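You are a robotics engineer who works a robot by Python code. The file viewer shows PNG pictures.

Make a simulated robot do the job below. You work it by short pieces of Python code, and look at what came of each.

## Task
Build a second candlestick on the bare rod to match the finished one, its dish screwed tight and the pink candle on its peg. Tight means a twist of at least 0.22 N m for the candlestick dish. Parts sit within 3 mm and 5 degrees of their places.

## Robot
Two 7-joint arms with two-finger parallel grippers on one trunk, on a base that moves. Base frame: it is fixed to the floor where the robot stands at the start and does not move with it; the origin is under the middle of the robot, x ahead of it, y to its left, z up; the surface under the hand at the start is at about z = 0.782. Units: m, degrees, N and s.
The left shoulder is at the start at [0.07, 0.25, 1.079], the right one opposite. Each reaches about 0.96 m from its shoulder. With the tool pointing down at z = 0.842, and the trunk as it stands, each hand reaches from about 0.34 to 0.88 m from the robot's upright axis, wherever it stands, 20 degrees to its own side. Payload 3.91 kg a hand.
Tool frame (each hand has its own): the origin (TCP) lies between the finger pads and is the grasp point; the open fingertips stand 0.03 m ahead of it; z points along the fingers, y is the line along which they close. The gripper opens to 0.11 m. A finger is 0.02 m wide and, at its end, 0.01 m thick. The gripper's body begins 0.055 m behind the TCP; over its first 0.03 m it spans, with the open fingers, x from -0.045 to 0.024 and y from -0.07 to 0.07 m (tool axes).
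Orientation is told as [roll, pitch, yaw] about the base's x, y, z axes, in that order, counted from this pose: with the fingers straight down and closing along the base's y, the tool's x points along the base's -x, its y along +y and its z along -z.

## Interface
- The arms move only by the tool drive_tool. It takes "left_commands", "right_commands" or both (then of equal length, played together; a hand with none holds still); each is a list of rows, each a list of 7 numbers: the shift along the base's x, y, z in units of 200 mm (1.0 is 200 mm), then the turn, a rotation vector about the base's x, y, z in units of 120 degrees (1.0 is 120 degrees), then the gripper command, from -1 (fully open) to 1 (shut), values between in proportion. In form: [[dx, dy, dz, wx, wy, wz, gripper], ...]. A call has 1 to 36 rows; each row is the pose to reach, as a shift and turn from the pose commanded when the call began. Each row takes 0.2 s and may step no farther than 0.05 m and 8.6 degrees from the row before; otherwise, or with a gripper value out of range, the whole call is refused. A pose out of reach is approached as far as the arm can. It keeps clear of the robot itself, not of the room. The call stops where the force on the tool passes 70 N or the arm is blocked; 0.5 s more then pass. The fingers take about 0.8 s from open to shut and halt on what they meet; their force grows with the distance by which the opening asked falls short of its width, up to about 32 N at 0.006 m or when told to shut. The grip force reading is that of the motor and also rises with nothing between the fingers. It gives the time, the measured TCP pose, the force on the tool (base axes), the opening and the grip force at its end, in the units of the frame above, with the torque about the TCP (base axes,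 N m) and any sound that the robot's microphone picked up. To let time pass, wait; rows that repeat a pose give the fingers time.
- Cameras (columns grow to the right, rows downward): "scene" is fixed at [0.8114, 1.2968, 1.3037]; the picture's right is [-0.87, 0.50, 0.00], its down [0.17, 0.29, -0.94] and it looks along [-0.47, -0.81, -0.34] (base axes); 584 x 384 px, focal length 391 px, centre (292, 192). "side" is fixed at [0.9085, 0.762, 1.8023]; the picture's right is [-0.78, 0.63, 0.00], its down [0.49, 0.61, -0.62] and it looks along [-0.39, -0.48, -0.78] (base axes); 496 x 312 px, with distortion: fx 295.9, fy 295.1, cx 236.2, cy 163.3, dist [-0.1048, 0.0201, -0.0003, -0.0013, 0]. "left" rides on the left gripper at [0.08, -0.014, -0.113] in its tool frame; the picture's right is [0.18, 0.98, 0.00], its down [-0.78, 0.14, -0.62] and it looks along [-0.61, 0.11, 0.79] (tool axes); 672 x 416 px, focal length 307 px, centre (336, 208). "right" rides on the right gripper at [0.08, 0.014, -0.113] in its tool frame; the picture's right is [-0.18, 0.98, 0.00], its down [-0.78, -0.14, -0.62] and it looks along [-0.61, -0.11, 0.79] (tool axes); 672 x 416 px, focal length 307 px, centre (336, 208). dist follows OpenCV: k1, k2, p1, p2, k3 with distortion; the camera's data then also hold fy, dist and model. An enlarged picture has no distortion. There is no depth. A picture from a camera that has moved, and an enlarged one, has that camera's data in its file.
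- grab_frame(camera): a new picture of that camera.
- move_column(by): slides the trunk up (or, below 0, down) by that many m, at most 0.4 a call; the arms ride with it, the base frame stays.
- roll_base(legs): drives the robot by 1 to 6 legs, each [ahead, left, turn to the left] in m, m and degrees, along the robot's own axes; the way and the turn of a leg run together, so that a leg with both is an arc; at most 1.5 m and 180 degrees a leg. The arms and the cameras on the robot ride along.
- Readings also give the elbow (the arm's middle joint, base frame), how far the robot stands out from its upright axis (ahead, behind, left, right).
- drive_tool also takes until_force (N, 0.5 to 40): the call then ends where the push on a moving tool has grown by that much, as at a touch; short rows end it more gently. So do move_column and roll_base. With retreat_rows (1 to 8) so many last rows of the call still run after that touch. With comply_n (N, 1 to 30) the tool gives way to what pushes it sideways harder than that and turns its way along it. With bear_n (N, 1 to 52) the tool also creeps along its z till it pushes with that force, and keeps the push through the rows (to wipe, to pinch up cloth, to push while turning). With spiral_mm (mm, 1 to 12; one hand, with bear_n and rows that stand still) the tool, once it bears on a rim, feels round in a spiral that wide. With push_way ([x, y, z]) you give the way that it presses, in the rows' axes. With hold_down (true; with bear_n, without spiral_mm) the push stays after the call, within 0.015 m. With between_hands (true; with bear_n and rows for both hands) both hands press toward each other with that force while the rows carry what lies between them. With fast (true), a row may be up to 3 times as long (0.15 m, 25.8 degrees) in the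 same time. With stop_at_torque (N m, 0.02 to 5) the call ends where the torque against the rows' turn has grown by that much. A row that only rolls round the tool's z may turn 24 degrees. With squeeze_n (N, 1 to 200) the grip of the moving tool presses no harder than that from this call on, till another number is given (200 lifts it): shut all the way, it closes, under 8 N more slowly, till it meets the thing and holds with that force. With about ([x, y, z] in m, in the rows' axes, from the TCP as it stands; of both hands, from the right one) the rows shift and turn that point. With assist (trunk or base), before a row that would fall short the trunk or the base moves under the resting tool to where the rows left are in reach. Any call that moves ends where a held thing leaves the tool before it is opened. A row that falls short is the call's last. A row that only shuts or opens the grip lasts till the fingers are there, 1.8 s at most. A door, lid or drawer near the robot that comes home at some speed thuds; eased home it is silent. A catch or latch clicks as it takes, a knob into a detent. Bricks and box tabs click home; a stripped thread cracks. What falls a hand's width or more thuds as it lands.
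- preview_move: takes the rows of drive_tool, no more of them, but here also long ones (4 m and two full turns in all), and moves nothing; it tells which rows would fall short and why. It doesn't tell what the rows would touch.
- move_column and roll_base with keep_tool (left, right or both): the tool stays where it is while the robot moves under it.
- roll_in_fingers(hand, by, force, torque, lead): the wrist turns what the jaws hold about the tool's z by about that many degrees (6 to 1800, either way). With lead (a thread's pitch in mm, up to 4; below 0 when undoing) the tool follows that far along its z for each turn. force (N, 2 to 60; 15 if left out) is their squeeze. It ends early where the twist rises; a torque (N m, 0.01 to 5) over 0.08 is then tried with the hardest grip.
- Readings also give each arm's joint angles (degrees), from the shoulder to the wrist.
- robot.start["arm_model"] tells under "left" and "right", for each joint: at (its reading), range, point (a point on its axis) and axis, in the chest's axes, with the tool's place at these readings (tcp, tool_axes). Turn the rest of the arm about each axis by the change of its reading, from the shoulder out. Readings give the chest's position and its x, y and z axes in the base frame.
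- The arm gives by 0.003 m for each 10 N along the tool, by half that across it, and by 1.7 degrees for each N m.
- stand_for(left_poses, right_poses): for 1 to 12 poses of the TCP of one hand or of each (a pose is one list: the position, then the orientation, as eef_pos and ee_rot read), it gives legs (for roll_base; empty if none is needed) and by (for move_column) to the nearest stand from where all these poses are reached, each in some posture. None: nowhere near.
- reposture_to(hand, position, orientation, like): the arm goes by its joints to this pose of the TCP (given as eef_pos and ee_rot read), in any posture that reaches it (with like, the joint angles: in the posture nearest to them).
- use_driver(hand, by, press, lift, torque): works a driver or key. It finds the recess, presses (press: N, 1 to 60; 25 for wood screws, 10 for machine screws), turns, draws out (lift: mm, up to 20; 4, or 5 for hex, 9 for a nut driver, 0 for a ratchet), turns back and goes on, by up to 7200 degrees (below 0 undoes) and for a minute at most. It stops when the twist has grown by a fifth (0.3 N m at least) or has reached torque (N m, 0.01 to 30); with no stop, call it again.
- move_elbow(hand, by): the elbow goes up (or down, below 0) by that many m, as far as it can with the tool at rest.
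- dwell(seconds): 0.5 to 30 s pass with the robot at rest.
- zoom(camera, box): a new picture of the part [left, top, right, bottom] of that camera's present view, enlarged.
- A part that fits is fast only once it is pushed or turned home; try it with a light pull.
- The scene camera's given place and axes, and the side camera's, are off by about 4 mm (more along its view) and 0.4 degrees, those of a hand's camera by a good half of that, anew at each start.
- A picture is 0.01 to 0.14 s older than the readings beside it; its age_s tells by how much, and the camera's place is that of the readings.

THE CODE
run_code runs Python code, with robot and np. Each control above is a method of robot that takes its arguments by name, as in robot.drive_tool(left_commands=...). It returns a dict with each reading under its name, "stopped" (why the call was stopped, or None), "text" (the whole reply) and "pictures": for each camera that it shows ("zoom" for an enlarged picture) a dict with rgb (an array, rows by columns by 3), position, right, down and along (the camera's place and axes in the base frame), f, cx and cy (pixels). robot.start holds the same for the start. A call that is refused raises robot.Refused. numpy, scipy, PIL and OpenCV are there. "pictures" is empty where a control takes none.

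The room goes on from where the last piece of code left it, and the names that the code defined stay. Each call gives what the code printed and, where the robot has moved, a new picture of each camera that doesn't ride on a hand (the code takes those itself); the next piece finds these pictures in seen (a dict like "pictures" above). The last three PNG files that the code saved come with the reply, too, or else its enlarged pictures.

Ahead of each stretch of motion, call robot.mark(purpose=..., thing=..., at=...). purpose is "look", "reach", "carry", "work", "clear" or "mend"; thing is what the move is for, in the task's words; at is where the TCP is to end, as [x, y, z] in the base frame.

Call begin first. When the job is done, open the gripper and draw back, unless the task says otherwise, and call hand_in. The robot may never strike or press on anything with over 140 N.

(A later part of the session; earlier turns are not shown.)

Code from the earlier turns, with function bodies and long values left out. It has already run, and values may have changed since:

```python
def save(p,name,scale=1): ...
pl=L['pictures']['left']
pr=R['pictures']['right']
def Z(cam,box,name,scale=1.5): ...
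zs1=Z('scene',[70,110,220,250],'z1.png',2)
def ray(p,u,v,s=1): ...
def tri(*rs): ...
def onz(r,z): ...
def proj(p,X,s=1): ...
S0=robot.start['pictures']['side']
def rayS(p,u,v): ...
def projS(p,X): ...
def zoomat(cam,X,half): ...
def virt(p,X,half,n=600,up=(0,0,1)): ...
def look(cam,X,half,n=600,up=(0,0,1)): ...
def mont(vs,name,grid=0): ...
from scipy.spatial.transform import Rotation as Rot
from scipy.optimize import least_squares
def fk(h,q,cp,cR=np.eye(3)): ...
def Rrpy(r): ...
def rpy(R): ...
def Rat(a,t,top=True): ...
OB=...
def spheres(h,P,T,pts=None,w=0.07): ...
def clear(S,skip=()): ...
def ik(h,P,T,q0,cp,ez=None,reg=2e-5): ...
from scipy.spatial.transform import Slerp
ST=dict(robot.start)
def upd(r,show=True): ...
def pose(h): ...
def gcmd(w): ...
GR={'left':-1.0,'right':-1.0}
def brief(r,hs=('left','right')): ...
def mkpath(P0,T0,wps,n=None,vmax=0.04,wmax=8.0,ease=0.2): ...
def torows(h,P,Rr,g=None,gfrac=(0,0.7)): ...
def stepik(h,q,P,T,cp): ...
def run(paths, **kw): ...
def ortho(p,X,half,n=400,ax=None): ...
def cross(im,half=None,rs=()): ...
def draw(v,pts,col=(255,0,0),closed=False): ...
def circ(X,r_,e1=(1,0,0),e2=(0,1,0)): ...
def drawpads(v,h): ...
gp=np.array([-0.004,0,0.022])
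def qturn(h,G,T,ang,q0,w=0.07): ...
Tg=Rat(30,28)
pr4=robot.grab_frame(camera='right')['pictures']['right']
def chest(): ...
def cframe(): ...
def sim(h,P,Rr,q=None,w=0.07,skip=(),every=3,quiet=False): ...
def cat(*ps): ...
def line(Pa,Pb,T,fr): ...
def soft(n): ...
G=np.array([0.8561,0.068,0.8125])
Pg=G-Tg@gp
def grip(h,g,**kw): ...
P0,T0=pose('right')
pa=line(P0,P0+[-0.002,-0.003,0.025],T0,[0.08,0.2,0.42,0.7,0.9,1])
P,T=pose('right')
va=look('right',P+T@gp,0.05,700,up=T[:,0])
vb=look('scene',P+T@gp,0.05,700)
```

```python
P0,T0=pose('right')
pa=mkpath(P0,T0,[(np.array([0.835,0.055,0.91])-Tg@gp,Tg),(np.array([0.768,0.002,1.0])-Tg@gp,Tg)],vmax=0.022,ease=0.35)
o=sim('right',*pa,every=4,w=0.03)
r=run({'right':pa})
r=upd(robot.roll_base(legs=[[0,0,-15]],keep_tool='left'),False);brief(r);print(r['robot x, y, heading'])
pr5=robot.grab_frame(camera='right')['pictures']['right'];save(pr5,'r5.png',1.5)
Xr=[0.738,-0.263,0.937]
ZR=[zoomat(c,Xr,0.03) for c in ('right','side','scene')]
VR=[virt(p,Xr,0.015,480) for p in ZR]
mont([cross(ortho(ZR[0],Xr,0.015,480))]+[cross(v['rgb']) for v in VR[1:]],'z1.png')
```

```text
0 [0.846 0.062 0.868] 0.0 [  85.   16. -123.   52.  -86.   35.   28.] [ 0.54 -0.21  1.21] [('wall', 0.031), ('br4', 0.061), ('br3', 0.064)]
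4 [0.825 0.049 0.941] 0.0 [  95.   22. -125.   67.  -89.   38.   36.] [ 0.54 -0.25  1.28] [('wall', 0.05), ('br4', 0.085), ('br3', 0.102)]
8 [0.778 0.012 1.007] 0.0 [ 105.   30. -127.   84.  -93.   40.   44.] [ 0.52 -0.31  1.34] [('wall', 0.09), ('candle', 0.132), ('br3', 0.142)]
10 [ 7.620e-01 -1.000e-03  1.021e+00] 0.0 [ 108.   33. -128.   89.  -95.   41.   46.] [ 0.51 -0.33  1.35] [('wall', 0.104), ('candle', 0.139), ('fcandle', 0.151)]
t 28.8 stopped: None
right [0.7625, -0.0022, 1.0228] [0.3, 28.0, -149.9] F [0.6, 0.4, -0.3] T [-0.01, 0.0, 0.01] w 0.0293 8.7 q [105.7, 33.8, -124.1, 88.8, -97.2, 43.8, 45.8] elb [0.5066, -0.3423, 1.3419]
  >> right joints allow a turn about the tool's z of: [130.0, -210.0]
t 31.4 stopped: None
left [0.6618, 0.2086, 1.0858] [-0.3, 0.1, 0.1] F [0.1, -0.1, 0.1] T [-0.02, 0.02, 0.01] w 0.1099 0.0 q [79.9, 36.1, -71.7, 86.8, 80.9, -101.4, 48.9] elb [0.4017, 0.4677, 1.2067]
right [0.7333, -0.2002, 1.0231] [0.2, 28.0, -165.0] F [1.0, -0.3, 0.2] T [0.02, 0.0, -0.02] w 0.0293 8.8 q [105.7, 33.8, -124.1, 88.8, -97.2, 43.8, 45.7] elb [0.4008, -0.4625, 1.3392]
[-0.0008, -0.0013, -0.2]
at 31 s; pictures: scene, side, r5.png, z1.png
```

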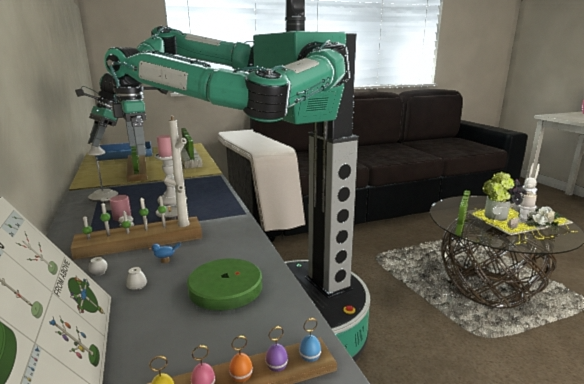

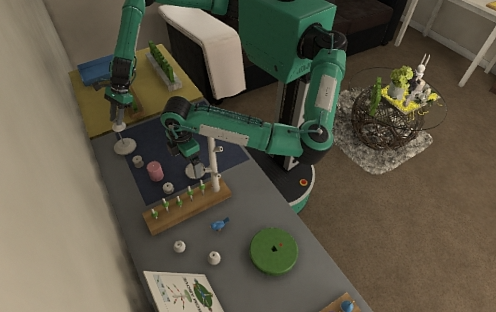

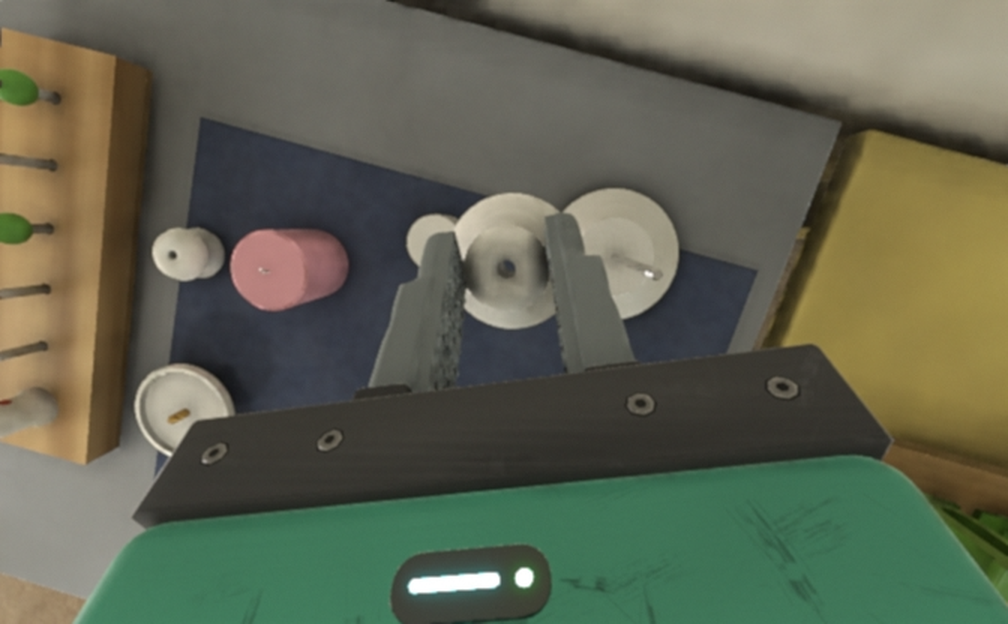

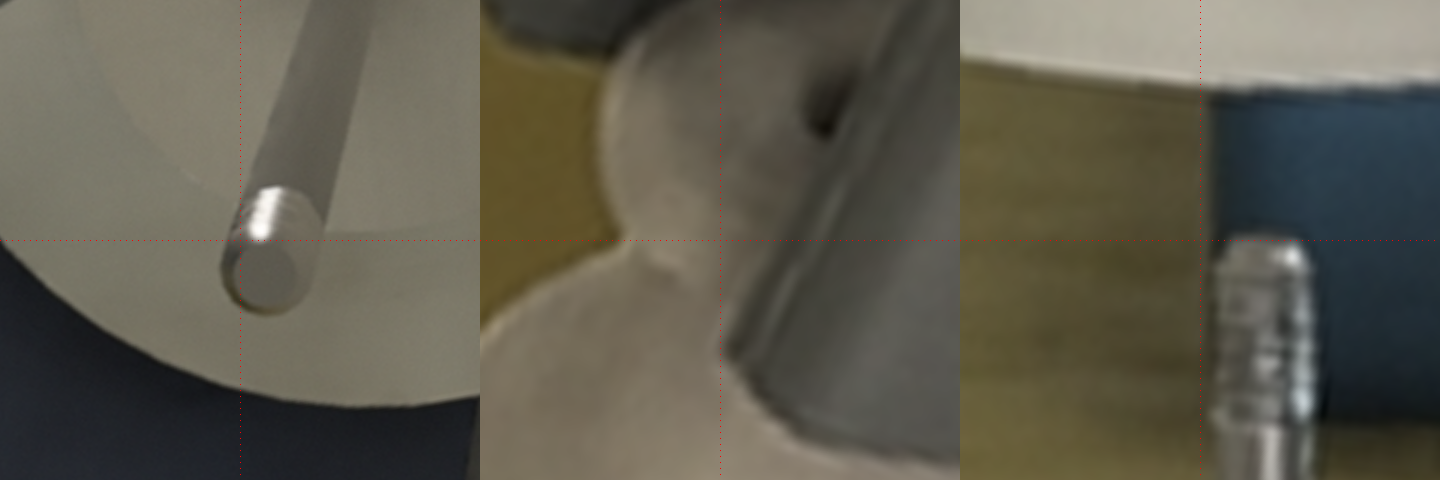

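```python
from scipy.ndimage import map_coordinates, gaussian_filter1d
def fitcirc(p,X,r0,dr=0.003,ax=None,angs=None,fixr=False,sign=0):
    ex,ey=(np.array([1.,0,0]),np.array([0,1.,0])) if ax is None else ax
    X=np.array(X,float);im=np.asarray(p['rgb']).astype(float)
    a=np.radians(np.arange(0,360,3) if angs is None else angs)
    for it,d_ in enumerate((dr,dr/2)):
        rr=np.linspace(r0-d_,r0+d_,61)
        D=np.outer(np.cos(a),ex)+np.outer(np.sin(a),ey)
        uv=projS(p,(X+D[:,None]*rr[None,:,None]).reshape(-1,3))-0.5
        pr_=np.stack([map_coordinates(im[...,c],[uv[:,1],uv[:,0]],order=1).reshape(len(a),-1) for c in range(3)],-1)
        g=gaussian_filter1d(pr_,2.5,axis=1,order=1)
        g=np.linalg.norm(g,axis=2) if sign==0 else sign*g.sum(2)
        e=rr[g.argmax(1)];q=np.c_[e*np.cos(a),e*np.sin(a)]
        s=least_squares(lambda v:(np.hypot(*(q-v[:2]).T)-(r0 if fixr else v[2]))*1000,[0,0,r0],loss='cauchy',f_scale=0.15,x_scale=0.001)
        X=X+s.x[0]*ex+s.x[1]*ey;r0=r0 if fixr else s.x[2]
    return X,r0,float((abs(s.fun)<0.2).mean())
P,T=pose('right');g_=P+T@gp;print(g_)
zb=zoomat('right',g_-[0,0,0.02],0.04)
c1=fitcirc(zb,g_-[0,0,0.032],0.0275,sign=-1);c2=fitcirc(zb,g_-[0,0,0.002],0.015,0.002);print(c1,c2)
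zf=zoomat('right',[0.7397,-0.265,0.80],0.07)
c3=fitcirc(zf,[0.7397,-0.265,0.788],0.055,sign=-1);print(c3)
mont([cross(ortho(zb,c1[0],0.035,480),0.035,[c1[1],0.0035]),cross(ortho(zb,c2[0]+[0,0,0.002],0.035,480),0.035,[c2[1],0.0035]),cross(ortho(zf,[0.7397,-0.2652,0.805],0.03,480),0.03,[0.003,0.026])],'z1.png')
```

```text
[ 0.73988481 -0.19851511  1.00179739]
(array([ 0.74056378, -0.19824315,  0.96979739]), np.float64(0.02760895949089883), 0.5916666666666667) (array([ 0.74050591, -0.19806311,  0.99979739]), np.float64(0.015031994714929144), 0.6166666666666667)
(array([ 0.73941405, -0.26545345,  0.788     ]), np.float64(0.051535594605644705), 0.6583333333333333)
at 31 s; pictures: z1.png
```

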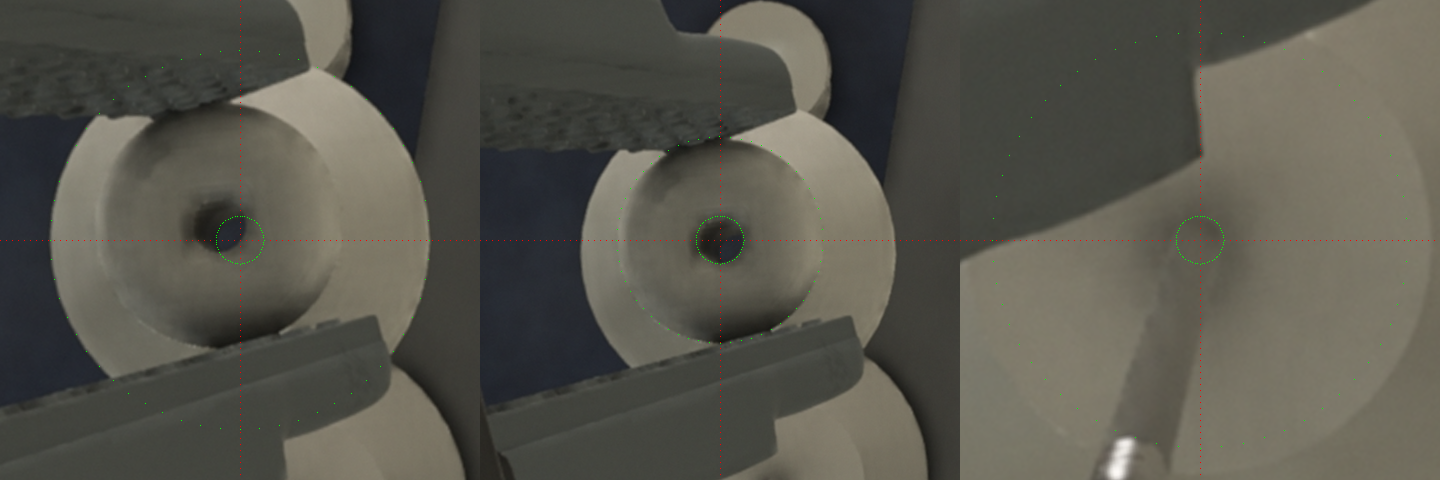

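```python
ROD=np.array([0.7396,-0.2653,0.937])
hb=T.T@(np.array([0.7406,-0.1982,0.967])-P)
P0,T0=pose('right')
pa=mkpath(P0,T0,[(ROD+[0,0.004,0.014]-T0@hb,T0),(ROD+[0,0,0.006]-T0@hb,T0)],n=8,ease=0.45)
r=run({'right':pa})
P,T=pose('right');b_=P+T@hb;print(b_,b_-ROD)
zb=zoomat('right',b_,0.04)
print(fitcirc(zb,b_+[0,0,0.003],0.0275,sign=-1))
mont([cross(ortho(zoomat('right',b_,0.01),ROD,0.012,480),0.012,[0.003]),cross(look('scene',ROD+[-0.0056,0,0.01],0.035,480)['rgb']),cross(look('side',ROD+[0,0,0.01],0.035,480)['rgb'])],'z1.png')
```

```text
t 33.9 stopped: None
right [0.7353, -0.2667, 0.9972] [0.2, 28.0, -165.0] F [0.4, 0.0, 0.5] T [0.02, 0.04, 0.02] w 0.0293 8.8 q [103.2, 40.5, -124.4, 87.8, -96.9, 41.2, 38.2] elb [0.378, -0.4991, 1.3222]
  >> right joints allow a turn about the tool's z of: [130.0, -210.0]
[ 0.7426 -0.2647  0.9411] [0.003  0.0006 0.0041]
(array([ 0.73965879, -0.26609627,  0.9441    ]), np.float64(0.027683601402701475), 0.5666666666666667)
at 34 s; pictures: scene, side, z1.png
```

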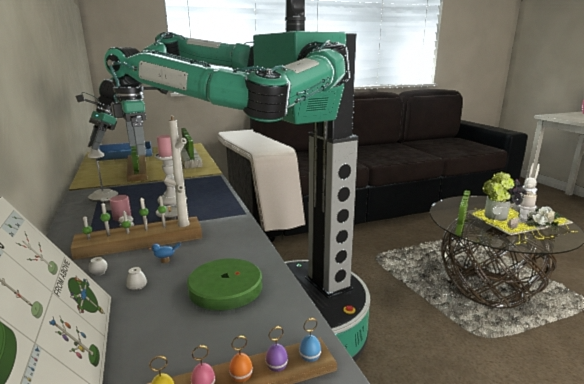

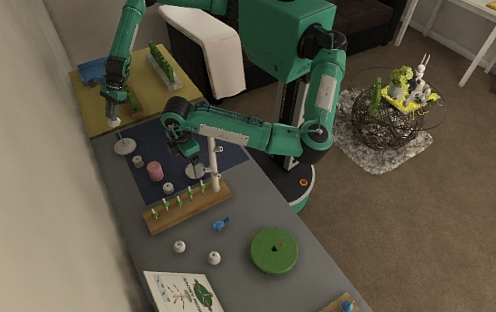

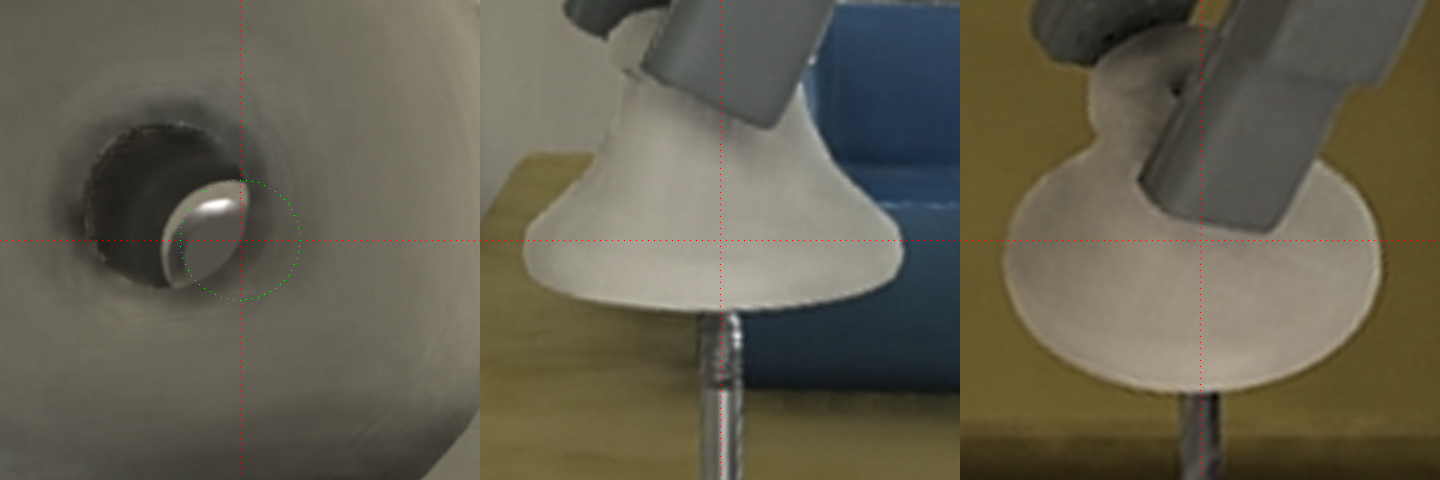

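```python
import time
def camT(p): return np.array(p['position']),Rot.from_matrix(np.c_[p['right'],p['down'],p['along']]).as_matrix()
CAM={}
for h,p in(('left',pl),('right',pr)):
    P=np.array(robot.start[h+'_eef_pos']);T=Rrpy(robot.start[h+'_ee_rot']);c,Rc=camT(p);CAM[h]=(T.T@(c-P),T.T@Rc)
print(CAM)
def refresh(hs=('left','right'),wait=0):
    if wait: time.sleep(wait)
    for h in hs:
        c,Rc=camT(robot.grab_frame(camera=h)['pictures'][h]);T=Rc@CAM[h][1].T
        ST[h+'_eef_pos']=(c-T@CAM[h][0]).round(4).tolist();ST[h+'_ee_rot']=rpy(T).round(2).tolist()
for i in range(3):
    refresh(['right']);print(ST['right_eef_pos'],ST['right_ee_rot'])
P,T=pose('right');b_=P+T@hb;print(b_,b_-ROD)
zb=zoomat('right',b_,0.04)
print(fitcirc(zb,b_+[0,0,0.003],0.0275,sign=-1))
mont([cross(ortho(zoomat('right',b_,0.01),ROD,0.012,480),0.012,[0.003]),cross(look('scene',ROD+[-0.0056,0,0.01],0.035,480)['rgb']),cross(look('side',ROD+[0,0,0.01],0.035,480)['rgb'])],'z1.png')
```

```text
{'left': (array([ 0.07909152, -0.0147    , -0.1120246 ]), array([[ 1.77009316e-01, -7.74104500e-01, -6.07807474e-01],
       [ 9.84209109e-01,  1.38994102e-01,  1.09604149e-01],
       [-3.63411114e-04, -6.17610608e-01,  7.86483951e-01]])), 'right': (array([ 0.07929605,  0.0142    , -0.11226177]), array([[-0.17814723, -0.77478019, -0.60661292],
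       [ 0.98400286, -0.1411423 , -0.10870709],
       [-0.00139464, -0.61627471,  0.78753002]]))}
[0.7348, -0.2676, 0.9974] [0.1, 28.0, -165.04]
[0.7348, -0.2676, 0.9974] [0.1, 28.0, -165.04]
[0.7348, -0.2676, 0.9974] [0.1, 28.0, -165.04]
[ 0.74207741 -0.2655156   0.94130014] [ 0.00247741 -0.0002156   0.00430014]
(array([ 0.73967508, -0.26614971,  0.94430014]), np.float64(0.02766101217964291), 0.575)
at 34 s; pictures: z1.png
```

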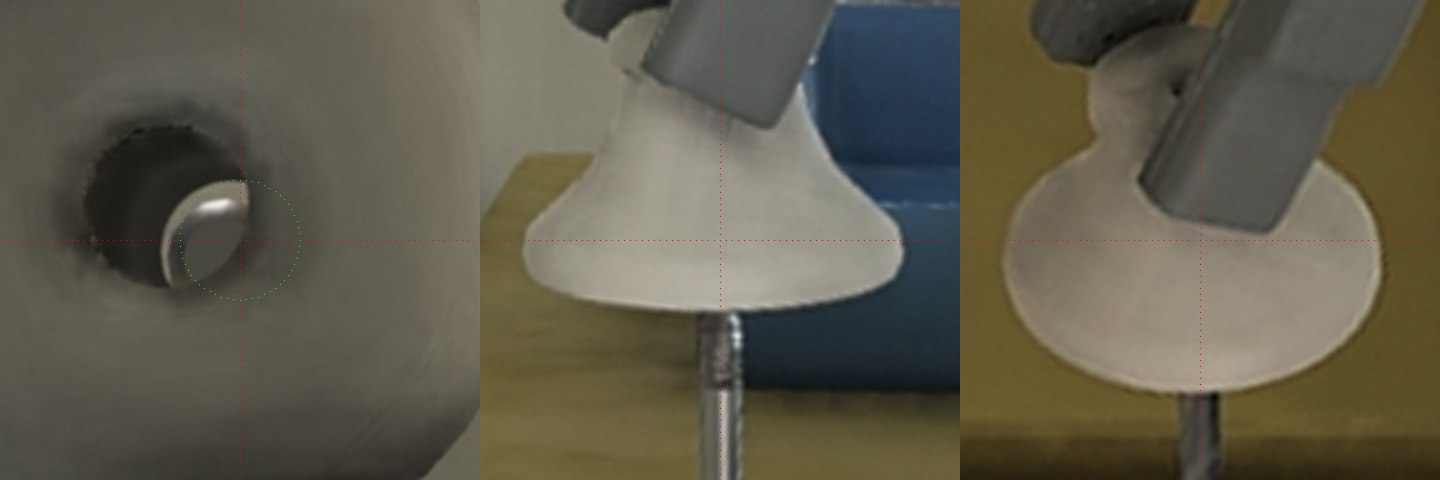

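```python
P0,T0=pose('right')
d=np.array([-0.0008,0,0])
Ps=[P0+d+[0,0,-z_] for z_ in [0.001,0.003,0.006,0.01,0.03,0.06,0.09,0.12,0.128,0.131,0.133,0.135,0.137,0.139,0.141]]
robot.mark(purpose='carry',thing='bell-shaped bead',at=(P0+d+[0,0,-0.136]).tolist())
r=run({'right':(np.array(Ps),Rot.from_matrix([T0]*len(Ps)))},until_force=3.5)
refresh(['right'],0.5);P,T=pose('right');print(P-P0)
mont([look('right',P+T@gp,0.06,480,up=T[:,0]),look('scene',[0.734,-0.265,0.85],0.09,480),look('side',[0.739,-0.265,0.85],0.09,480)],'z1.png')
```

```text
t 41.2 stopped: stopped in row 15 (right hand): the force on the tool changed by as much as was asked; the commanded pose now lies on the row's line, as far along as the tool got
right [0.7344, -0.2669, 0.861] [0.1, 28.0, -165.0] F [-0.7, 0.6, 0.8] T [0.08, 0.01, 0.02] w 0.0293 8.8 q [88.3, 36.8, -123.6, 79.3, -107.5, 32.2, 43.2] elb [0.3977, -0.4779, 1.2383]
  >> right joints allow a turn about the tool's z of: [140.0, -220.0]
  >> stopped in row 15 (right hand): the force on the tool changed by as much as was asked; the commanded pose now lies on the row's line, as far along as the tool got
[-3.000e-04  1.000e-04 -1.357e-01]
at 41 s; pictures: scene, side, z1.png
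```

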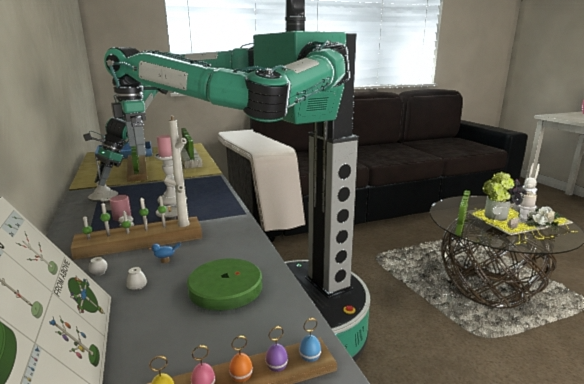

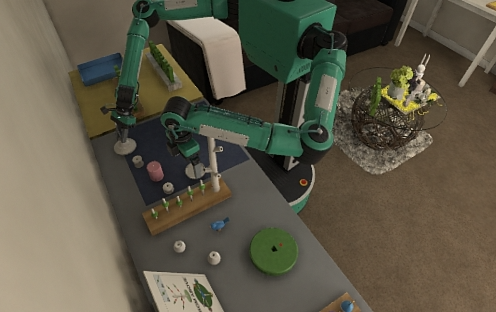

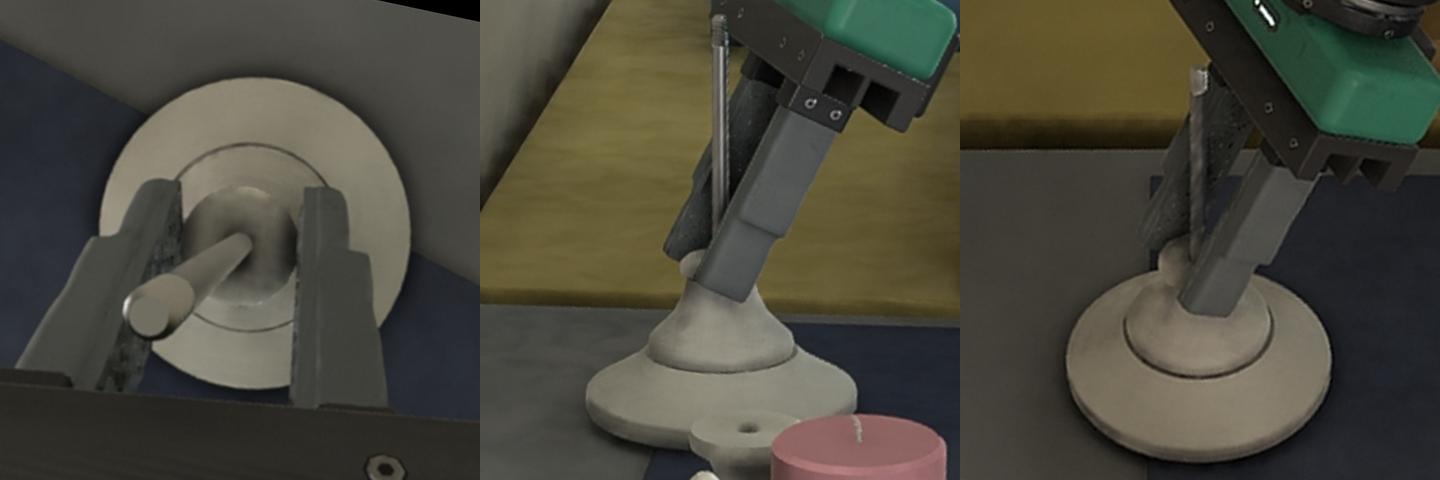

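```python
def Rx(a): return Rot.from_euler('x',a,degrees=True).as_matrix()
H=np.array([0.70,0.02,1.21])
TRh=Rx(90)@Rat(45,28);TLh=Rx(-90)@Rat(45,20,False)
gpL=np.array([0,0,0.020]);gpR=np.array([0,0,0.019])
print(TRh[:,1]@TLh[:,1])
P0,T0=pose('right')
PRh=H-TRh@gpR;PRpre=PRh-0.06*TRh[:,2]
pR1=mkpath(P0,T0,[(P0-0.05*T0[:,2],T0),(P0-0.05*T0[:,2]+[-0.015,0,0.09],T0)],vmax=0.03,ease=0.3)
pR=mkpath(P0,T0,[(P0-0.05*T0[:,2],T0),(P0-0.05*T0[:,2]+[-0.015,0,0.09],T0),(PRpre,TRh)],vmax=0.03)
oR=sim('right',*pR,w=0.05)
P0,T0=pose('left');BALL=np.array([0.806,0.311,0.798]);TLb=Rat(0,20,False)
pL=mkpath(P0,T0,[(BALL+[-0.03,-0.01,0.2]-TLb@gpL,TLb),(BALL-TLb@gpL,TLb)],vmax=0.03)
oL=sim('left',*pL)
pL2=mkpath(BALL-TLb@gpL,TLb,[(BALL+[-0.02,0,0.17]-TLb@gpL,TLb),([0.75,0.22,1.15],Slerp([0,1],Rot.from_matrix([TLb,TLh]))(0.4).as_matrix()),(H-TLh@gpL,TLh)],vmax=0.035)
oL2=sim('left',*pL2,q=oL[-1][0])
def mind(A,B): return float((np.linalg.norm(A[:,None,:3]-B[None,:,:3],axis=2)-A[:,None,3]-B[None,:,3]).min())
print(mind(spheres('left',H-TLh@gpL,TLh,w=0.042),spheres('right',PRh,TRh,w=0.042)),mind(spheres('left',H-TLh@gpL,TLh,w=0.042),spheres('right',PRh,TRh,w=0.065)))
```

```text
1.46862709510808e-16
0 [ 0.728 -0.269  0.872] 0.0 [  89.   38. -124.   82. -108.   33.   44.] [ 0.4  -0.49  1.24] [('rod', 0.014), ('base', 0.041), ('spool', 0.082)]
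3 [ 0.705 -0.274  0.937] 0.0 [  97.   43. -124.   91. -108.   38.   45.] [ 0.38 -0.51  1.28] [('rod', 0.025), ('base', 0.106), ('wall', 0.117)]
6 [ 0.694 -0.272  1.018] 0.0 [ 103.   50. -120.   97.  -98.   38.   38.] [ 0.34 -0.55  1.31] [('rod', 0.059), ('wall', 0.13), ('fcandle', 0.147)]
9 [ 0.685 -0.244  1.08 ] 0.0 [  97.   57. -109.  100.  -73.   26.   15.] [ 0.3  -0.58  1.28] [('rod', 0.108), ('wall', 0.143), ('fcandle', 0.163)]
12 [ 0.678 -0.187  1.133] 0.0 [ 78.  57. -85. 100. -45.  21. -13.] [ 0.3  -0.58  1.21] [('wall', 0.153), ('fcandle', 0.162), ('rod', 0.166)]
15 [ 0.674 -0.106  1.171] 0.0 [ 56.  45. -59.  98. -28.  22. -35.] [ 0.32 -0.52  1.1 ] [('fcandle', 0.131), ('wall', 0.158), ('fdish', 0.184)]
18 [ 0.674 -0.05   1.184] 0.0 [ 47.  32. -47.  94. -24.  25. -45.] [ 0.34 -0.45  1.03] [('fcandle', 0.104), ('fdish', 0.148), ('wall', 0.16)]
0 [0.674 0.219 1.083] 0.0 [  80.   37.  -72.   85.   80. -100.   47.] [0.4  0.47 1.2 ] [('trunk', 0.042), ('stubs', 0.058), ('br1', 0.143)]
3 [0.737 0.277 1.054] 0.0 [ 78.  39. -72.  78.  72. -88.  37.] [0.39 0.48 1.19] [('trunk', 0.054), ('stubs', 0.056), ('br3', 0.123)]
6 [0.775 0.303 1.002] 0.0 [ 73.  39. -73.  74.  65. -75.  34.] [0.39 0.49 1.17] [('stubs', 0.054), ('trunk', 0.087), ('br3', 0.095)]
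9 [0.792 0.309 0.923] 0.0 [ 69.  35. -75.  65.  63. -68.  30.] [0.39 0.46 1.14] [('stubs', 0.069), ('br3', 0.078), ('br4', 0.082)]
12 [0.799 0.311 0.833] 0.0 [ 63.  30. -76.  54.  62. -59.  26.] [0.4  0.43 1.1 ] [('br3', 0.056), ('stubs', 0.059), ('bird', 0.062)]
13 [0.799 0.311 0.817] 0.0 [ 62.  29. -76.  51.  62. -57.  25.] [0.4  0.43 1.1 ] [('bird', 0.046), ('br3', 0.056), ('stubs', 0.057)]
0 [0.798 0.311 0.831] 0.0 [ 63.  30. -76.  54.  62. -58.  26.] [0.4  0.43 1.1 ] [('br3', 0.056), ('stubs', 0.059), ('bird', 0.061)]
3 [0.789 0.311 0.912] 0.0 [ 68.  36. -75.  65.  63. -67.  30.] [0.39 0.47 1.13] [('stubs', 0.068), ('br3', 0.075), ('br4', 0.083)]
6 [0.775 0.307 1.016] 0.0 [ 74.  40. -71.  72.  70. -77.  33.] [0.39 0.49 1.17] [('stubs', 0.064), ('trunk', 0.095), ('br3', 0.109)]
9 [0.759 0.252 1.119] 0.0 [ 77.  38. -62.  71.  86. -85.  45.] [0.4  0.48 1.2 ] [('trunk', 0.106), ('stubs', 0.128), ('wall', 0.163)]
12 [0.739 0.186 1.172] 0.0 [ 75.  36. -54.  74.  98. -82.  62.] [0.4  0.47 1.18] [('stubs', 0.115), ('trunk', 0.126), ('wall', 0.166)]
15 [0.717 0.112 1.204] 0.0 [ 69.  34. -48.  81. 105. -69.  80.] [0.4  0.46 1.15] [('trunk', 0.098), ('stubs', 0.114), ('wall', 0.17)]
18 [0.699 0.05  1.215] 0.0 [ 63.  31. -46.  88. 105. -54.  93.] [0.4  0.44 1.11] [('trunk', 0.058), ('stubs', 0.075), ('wall', 0.175)]
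19 [0.695 0.039 1.215] 0.0 [ 62.  30. -46.  90. 104. -51.  96.] [0.39 0.44 1.1 ] [('trunk', 0.047), ('stubs', 0.065), ('wall', 0.176)]
0.015232844719118286 0.024296657568831433
at 41 s; pictures: none, as the robot has not moved
```

```python
print('sign2',tri(ray(zs1,835,163,2),rayS(S0,165,58)),tri(ray(zs1,843,268,2),rayS(S0,171,81)))
OB['sign2']=(0.35,-0.53,0.03,0.93);OB['sign1']=(0.58,-0.46,0.04,0.93)
for a,hz in((45,1.25),(30,1.25),(15,1.25)):
    H=np.array([0.71,0.02,hz]);TRh=Rx(90)@Rat(a,28);TLh=Rx(-90)@Rat(90-a,20,False)
    P0,T0=pose('right');PRh=H-TRh@gpR;PRpre=PRh-0.06*TRh[:,2]
    pR=mkpath(P0,T0,[(P0-0.05*T0[:,2],T0),(P0-0.05*T0[:,2]+[-0.015,0,0.09],T0),(PRpre,TRh),(PRh,TRh)],vmax=0.03)
    oR=sim('right',*pR,w=0.05,every=100)
    pL2=mkpath(BALL-TLb@gpL,TLb,[(BALL+[-0.02,0,0.17]-TLb@gpL,TLb),([0.75,0.24,1.15],Slerp([0,1],Rot.from_matrix([TLb,TLh]))(0.4).as_matrix()),(H-TLh@gpL,TLh)],vmax=0.035)
    oL2=sim('left',*pL2,q=oL[-1][0],every=100)
```

```text
sign2 (array([ 0.2786, -0.6501,  0.8826]), [0.0015, 0.0015]) (array([ 0.3185, -0.5291,  0.8137]), [0.0072, 0.0072])
0 [ 0.728 -0.269  0.872] 0.0 [  89.   38. -124.   82. -108.   33.   44.] [ 0.4  -0.49  1.24] [('rod', 0.013), ('base', 0.041), ('spool', 0.082)]
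20 [0.704 0.003 1.244] 0.0 [ 57.  25. -51.  89. -29.  21. -37.] [ 0.39 -0.41  1.07] [('sign2', 0.101), ('fcandle', 0.116), ('wall', 0.139)]
0 [0.798 0.311 0.831] 0.0 [ 63.  30. -76.  54.  62. -58.  26.] [0.4  0.43 1.1 ] [('br3', 0.056), ('stubs', 0.059), ('bird', 0.06)]
19 [0.705 0.039 1.255] 0.0 [ 67.  29. -46.  87. 105. -53.  98.] [0.41 0.43 1.13] [('trunk', 0.072), ('stubs', 0.089), ('wall', 0.166)]
0 [ 0.728 -0.269  0.872] 0.0 [  89.   38. -124.   82. -108.   33.   44.] [ 0.4  -0.48  1.24] [('rod', 0.013), ('base', 0.041), ('spool', 0.082)]
20 [0.702 0.003 1.246] 0.0 [ 63.  30. -59.  93. -34.  12. -13.] [ 0.39 -0.44  1.1 ] [('sign2', 0.124), ('fcandle', 0.136), ('wall', 0.14)]
0 [0.798 0.311 0.831] 0.0 [ 63.  30. -76.  54.  62. -58.  26.] [0.4  0.43 1.1 ] [('br3', 0.056), ('stubs', 0.059), ('bird', 0.061)]
19 [0.707 0.039 1.256] 0.0 [ 69.  28. -46.  83. 108. -59. 110.] [0.42 0.42 1.14] [('trunk', 0.076), ('stubs', 0.094), ('wall', 0.161)]
0 [ 0.728 -0.269  0.871] 0.0 [  89.   38. -124.   82. -108.   33.   44.] [ 0.4  -0.48  1.24] [('rod', 0.013), ('base', 0.041), ('spool', 0.082)]
20 [0.701 0.003 1.248] 0.0 [ 73.  34. -72.  95. -39.   6.  14.] [ 0.4  -0.46  1.17] [('wall', 0.142), ('fcandle', 0.162), ('sign2', 0.178)]
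0 [0.798 0.311 0.832] 0.0 [ 63.  30. -76.  54.  62. -59.  26.] [0.4  0.43 1.1 ] [('br3', 0.056), ('stubs', 0.059), ('bird', 0.061)]
20 [0.708 0.039 1.257] 0.0 [ 71.  26. -46.  79. 111. -65. 121.] [0.43 0.41 1.15] [('trunk', 0.079), ('stubs', 0.095), ('wall', 0.157)]
at 41 s; pictures: none, as the robot has not moved
```

```python
H=np.array([0.71,0.02,1.25]);TRh=Rx(90)@Rat(45,28);TLh=Rx(-90)@Rat(45,20,False)
PRh=H-TRh@gpR;PRpre=PRh-0.06*TRh[:,2]
P0,T0=pose('right');Pb=P0-0.045*T0[:,2]
robot.mark(purpose='clear',thing='bell-shaped bead',at=Pb.tolist())
r=run({'right':(*line(P0,Pb,T0,[0,0,0.08,0.35,0.75,1]),gcmd(0.066),(0,0.33))})
refresh(wait=0.3)
robot.mark(purpose='reach',thing='ball-shaped bead',at=(BALL-TLb@gpL).tolist())
P0,T0=pose('right')
pR=mkpath(P0,T0,[(P0+[-0.02,0,0.09],T0),(PRpre,TRh)],vmax=0.03,ease=0.3)
P0,T0=pose('left')
pL=mkpath(P0,T0,[(BALL+[-0.03,-0.01,0.2]-TLb@gpL,TLb),(BALL+[0,0,0.055]-TLb@gpL,TLb)],n=len(pR[0]),ease=0.3)
r=run({'right':pR,'left':(*pL,gcmd(0.068))})
refresh(wait=0.6)
pl6=robot.grab_frame(camera='left')['pictures']['left'];save(pl6,'l6.png',1.5)
zb=zoomat('left',BALL,0.04)
c1=fitcirc(zb,BALL,0.021,0.005,sign=-1);print(c1)
P,T=pose('left')
va=look('left',P+T@gpL,0.05,480,up=T[:,0]);drawpads(va,'left')
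vb=look('scene',BALL+[0,0,0.03],0.06,480);drawpads(vb,'left');draw(vb,circ(c1[0],0.021),(0,255,0))
mont([cross(ortho(zb,c1[0],0.03,480),0.03,[c1[1]]),va,vb],'z1.png')
```

```text
t 43.4 stopped: None
right [0.7123, -0.2726, 0.9015] [0.0, 27.9, -165.1] F [0.5, -0.5, 1.1] T [-0.03, 0.0, 0.0] w 0.0661 0.0 q [92.6, 41.3, -123.0, 87.3, -109.1, 36.0, 45.2] elb [0.3774, -0.5041, 1.2642]
  >> right joints allow a turn about the tool's z of: [140.0, -220.0]
t 48.1 stopped: None
right [0.6836, -0.0509, 1.2233] [-114.6, 38.6, 143.0] F [-0.5, 0.8, 0.6] T [0.02, 0.0, 0.0] w 0.0661 0.1 q [51.5, 32.4, -47.4, 94.3, -27.2, 23.7, -38.1] elb [0.3455, -0.4536, 1.0529]
left [0.7993, 0.3134, 0.8725] [0.4, -20.3, -0.2] F [1.2, -0.2, 0.2] T [-0.01, -0.02, 0.02] w 0.0671 0.0 q [65.2, 32.5, -73.9, 58.3, 61.4, -62.7, 27.6] elb [0.3863, 0.4457, 1.1185]
  >> left joints allow a turn about the tool's z of: [200.0, -150.0]
  >> right joints allow a turn about the tool's z of: [280.0, -160.0]
(array([0.8052767 , 0.31118634, 0.798     ]), np.float64(0.020600919923922132), 0.175)
at 48 s; pictures: scene, side, l6.png, z1.png
```

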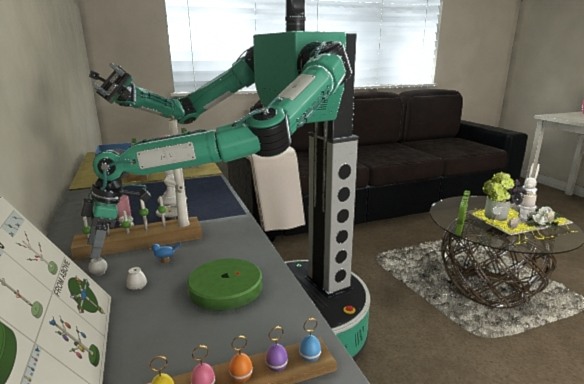

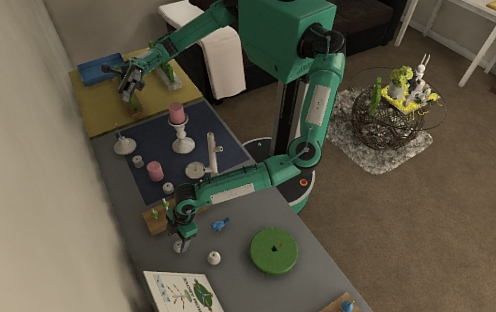

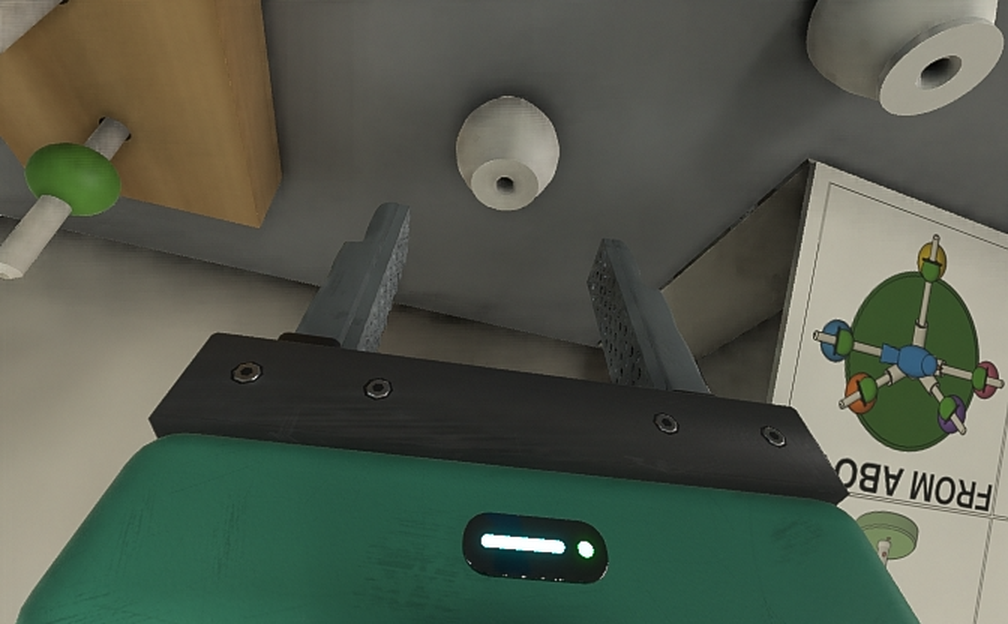

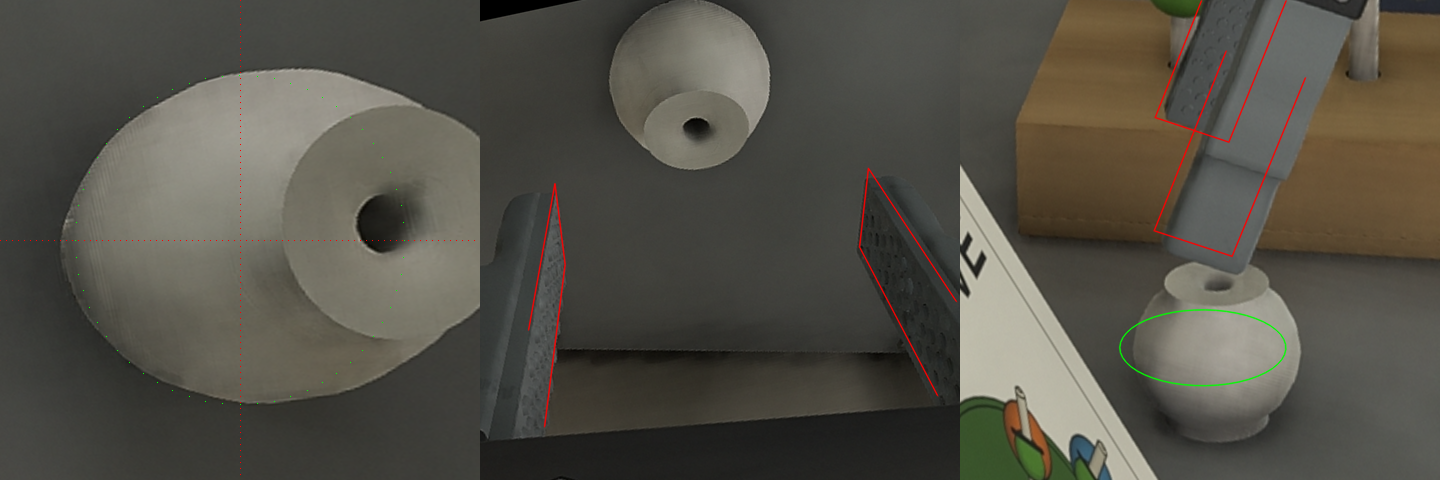

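```python
print(fitcirc(zb,[0.806,0.311,0.816],0.0132,0.003))
print(fitcirc(zoomat('left',[0.733,0.42,0.82],0.03),[0.733,0.42,0.8225],0.0135,0.004))
print(tri(ray(pl6,505,184,1.5),ray(pl,579,267,1.5)),tri(ray(pl6,941,69,1.5),ray(pl,718,222,1.5)))
mont([look('side',[0.52,-0.092,0.88],0.1,700),look('side',[0.739,-0.265,0.86],0.1,700)],'z1.png')
```

```text
(array([0.80854117, 0.31154818, 0.816     ]), np.float64(0.012904387831876609), 0.925)
(array([0.73695837, 0.41931382, 0.8225    ]), np.float64(0.012895506176352782), 0.7666666666666667)
(array([0.8081, 0.3109, 0.8145]), [0.0006, 0.0006]) (array([0.7341, 0.4153, 0.8259]), [0.0003, 0.0003])
at 48 s; pictures: z1.png
```

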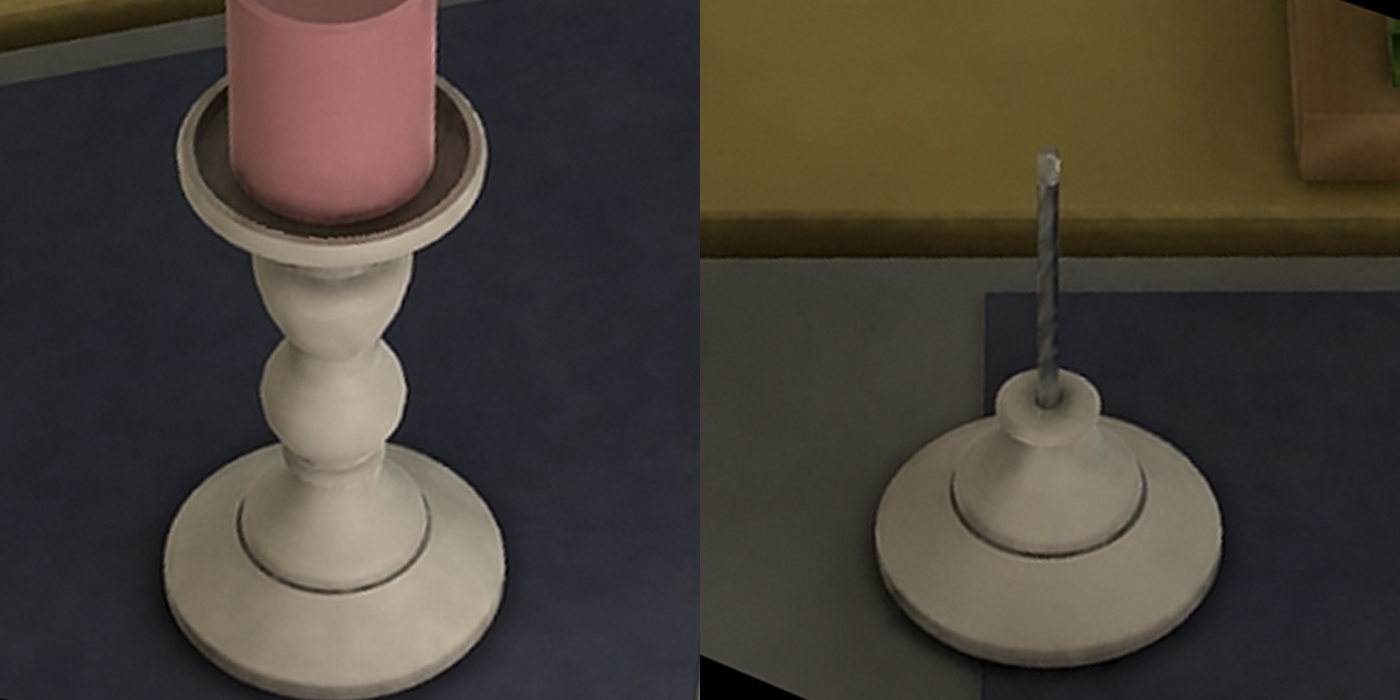

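```python
BALL=np.array([0.806,0.3112,0.7985]);Pg=BALL-TLb@gpL
P0,T0=pose('left')
pa=mkpath(P0,T0,[(Pg,TLb)],n=8,ease=0.5)
r=run({'left':pa})
refresh(['left'],0.4);P,T=pose('left');print(P+T@gpL)
v1=look('left',P+T@gpL,0.05,480,up=T[:,0]);drawpads(v1,'left')
if np.linalg.norm(P+T@gpL-BALL)<0.003:
    r=grip('left',1.0,squeeze_n=7.5)
    refresh(['left'],0.4);P,T=pose('left');print(P+T@gpL)
va=look('left',P+T@gpL,0.05,480,up=T[:,0]);drawpads(va,'left')
vb=look('scene',BALL,0.05,480);drawpads(vb,'left')
mont([v1,va,vb],'z1.png')
```

```text
t 50.2 stopped: None
left [0.8007, 0.3117, 0.8181] [-0.1, -19.9, 0.0] F [-0.2, 0.0, -0.6] T [-0.01, -0.01, 0.01] w 0.0671 0.1 q [62.3, 28.8, -74.9, 50.9, 62.0, -57.2, 24.8] elb [0.3925, 0.4259, 1.0969]
  >> left joints allow a turn about the tool's z of: [200.0, -160.0]
[0.80611206 0.31137661 0.79866033]
t 52.3 stopped: None
left [0.8028, 0.3104, 0.8181] [-0.1, -20.1, -0.1] F [0.3, 0.5, 1.4] T [-0.01, -0.02, 0.02] w 0.0404 7.8 q [62.3, 28.7, -74.8, 50.8, 61.8, -57.1, 24.8] elb [0.391, 0.4199, 1.0984]
  >> left joints allow a turn about the tool's z of: [200.0, -160.0]
[0.80704517 0.31078121 0.79877177]
at 52 s; pictures: scene, side, z1.png
```

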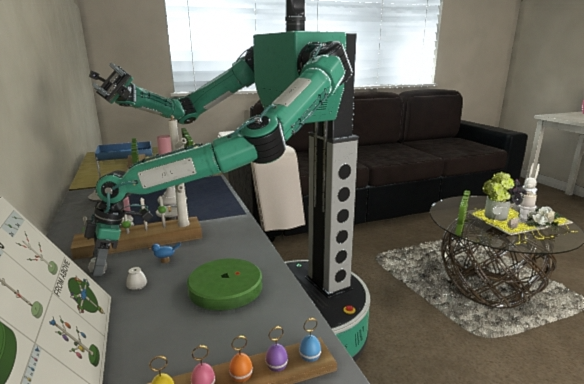

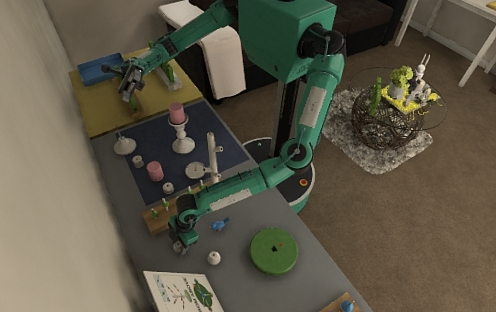

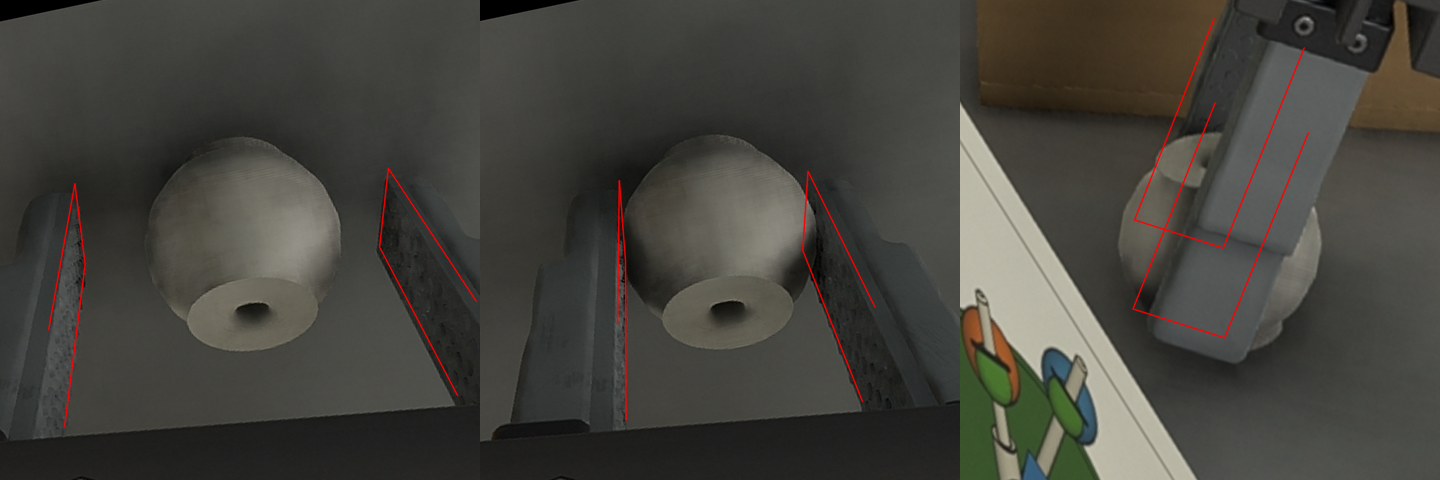

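```python
P0,T0=pose('left');bL=T0.T@np.array([0,0,1.])
robot.mark(purpose='carry',thing='ball-shaped bead',at=(H-TLh@gpL).tolist())
def halfway(A,B,k): return Slerp([0,1],Rot.from_matrix([A,B]))(k).as_matrix()
pL2=mkpath(P0,T0,[(BALL+[-0.02,0,0.17]-TLb@gpL,TLb),([0.75,0.24,1.16],halfway(TLb,TLh,0.4)),(H-TLh@gpL,TLh)],vmax=0.033,ease=0.3)
o=sim('left',*pL2,quiet=True);print(min(x[3][0][1] for x in o),max(x[1] for x in o),len(o))
r=run({'left':pL2},squeeze_n=12)
refresh(wait=0.8)
PL,TL=pose('left');PR,TR=pose('right');c=PL+TL@gpL;e=-TL@bL;print(c,e)
pr7=robot.grab_frame(camera='right')['pictures']['right'];save(pr7,'r7.png',1.5)
def basis(e):
    a=np.cross(e,[0,0,1.]) if abs(e[2])<0.9 else np.cross([0,1.,0],e);a/=np.linalg.norm(a);return a,np.cross(e,a)
zb=zoomat('right',c,0.035)
f1=fitcirc(zb,c,0.021,0.004,ax=basis(e));f2=fitcirc(zb,c+e*0.018,0.013,0.004,ax=basis(e));print(f1,f2)
va=look('left',c,0.05,480,up=TL[:,0]);drawpads(va,'left')
mont([cross(ortho(zb,c,0.035,480,basis(e)),0.035,[0.021]),cross(ortho(zb,c+e*0.018,0.035,480,basis(e)),0.035,[0.013]),va],'z1.png')
```

```text
0.056 1.4344853738608905e-05 23
t 57.4 stopped: None
left [0.7051, 0.0384, 1.2559] [-70.8, 41.7, 27.9] F [-0.3, -0.6, -0.8] T [-0.04, -0.04, 0.01] w 0.0405 9.1 q [66.7, 29.1, -45.7, 87.4, 104.3, -52.8, 98.4] elb [0.4024, 0.4308, 1.1307]
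  >> left joints allow a turn about the tool's z of: [270.0, -100.0]
[0.70943426 0.01913625 1.25114463] [ 0.00981527 -0.99994565 -0.00351555]
(array([0.70810797, 0.0191292 , 1.24944557]), np.float64(0.021163619397115283), 0.775) (array([7.08186721e-01, 1.12965584e-03, 1.24925801e+00]), np.float64(0.013129703255749983), 0.975)
at 57 s; pictures: scene, side, r7.png, z1.png
```

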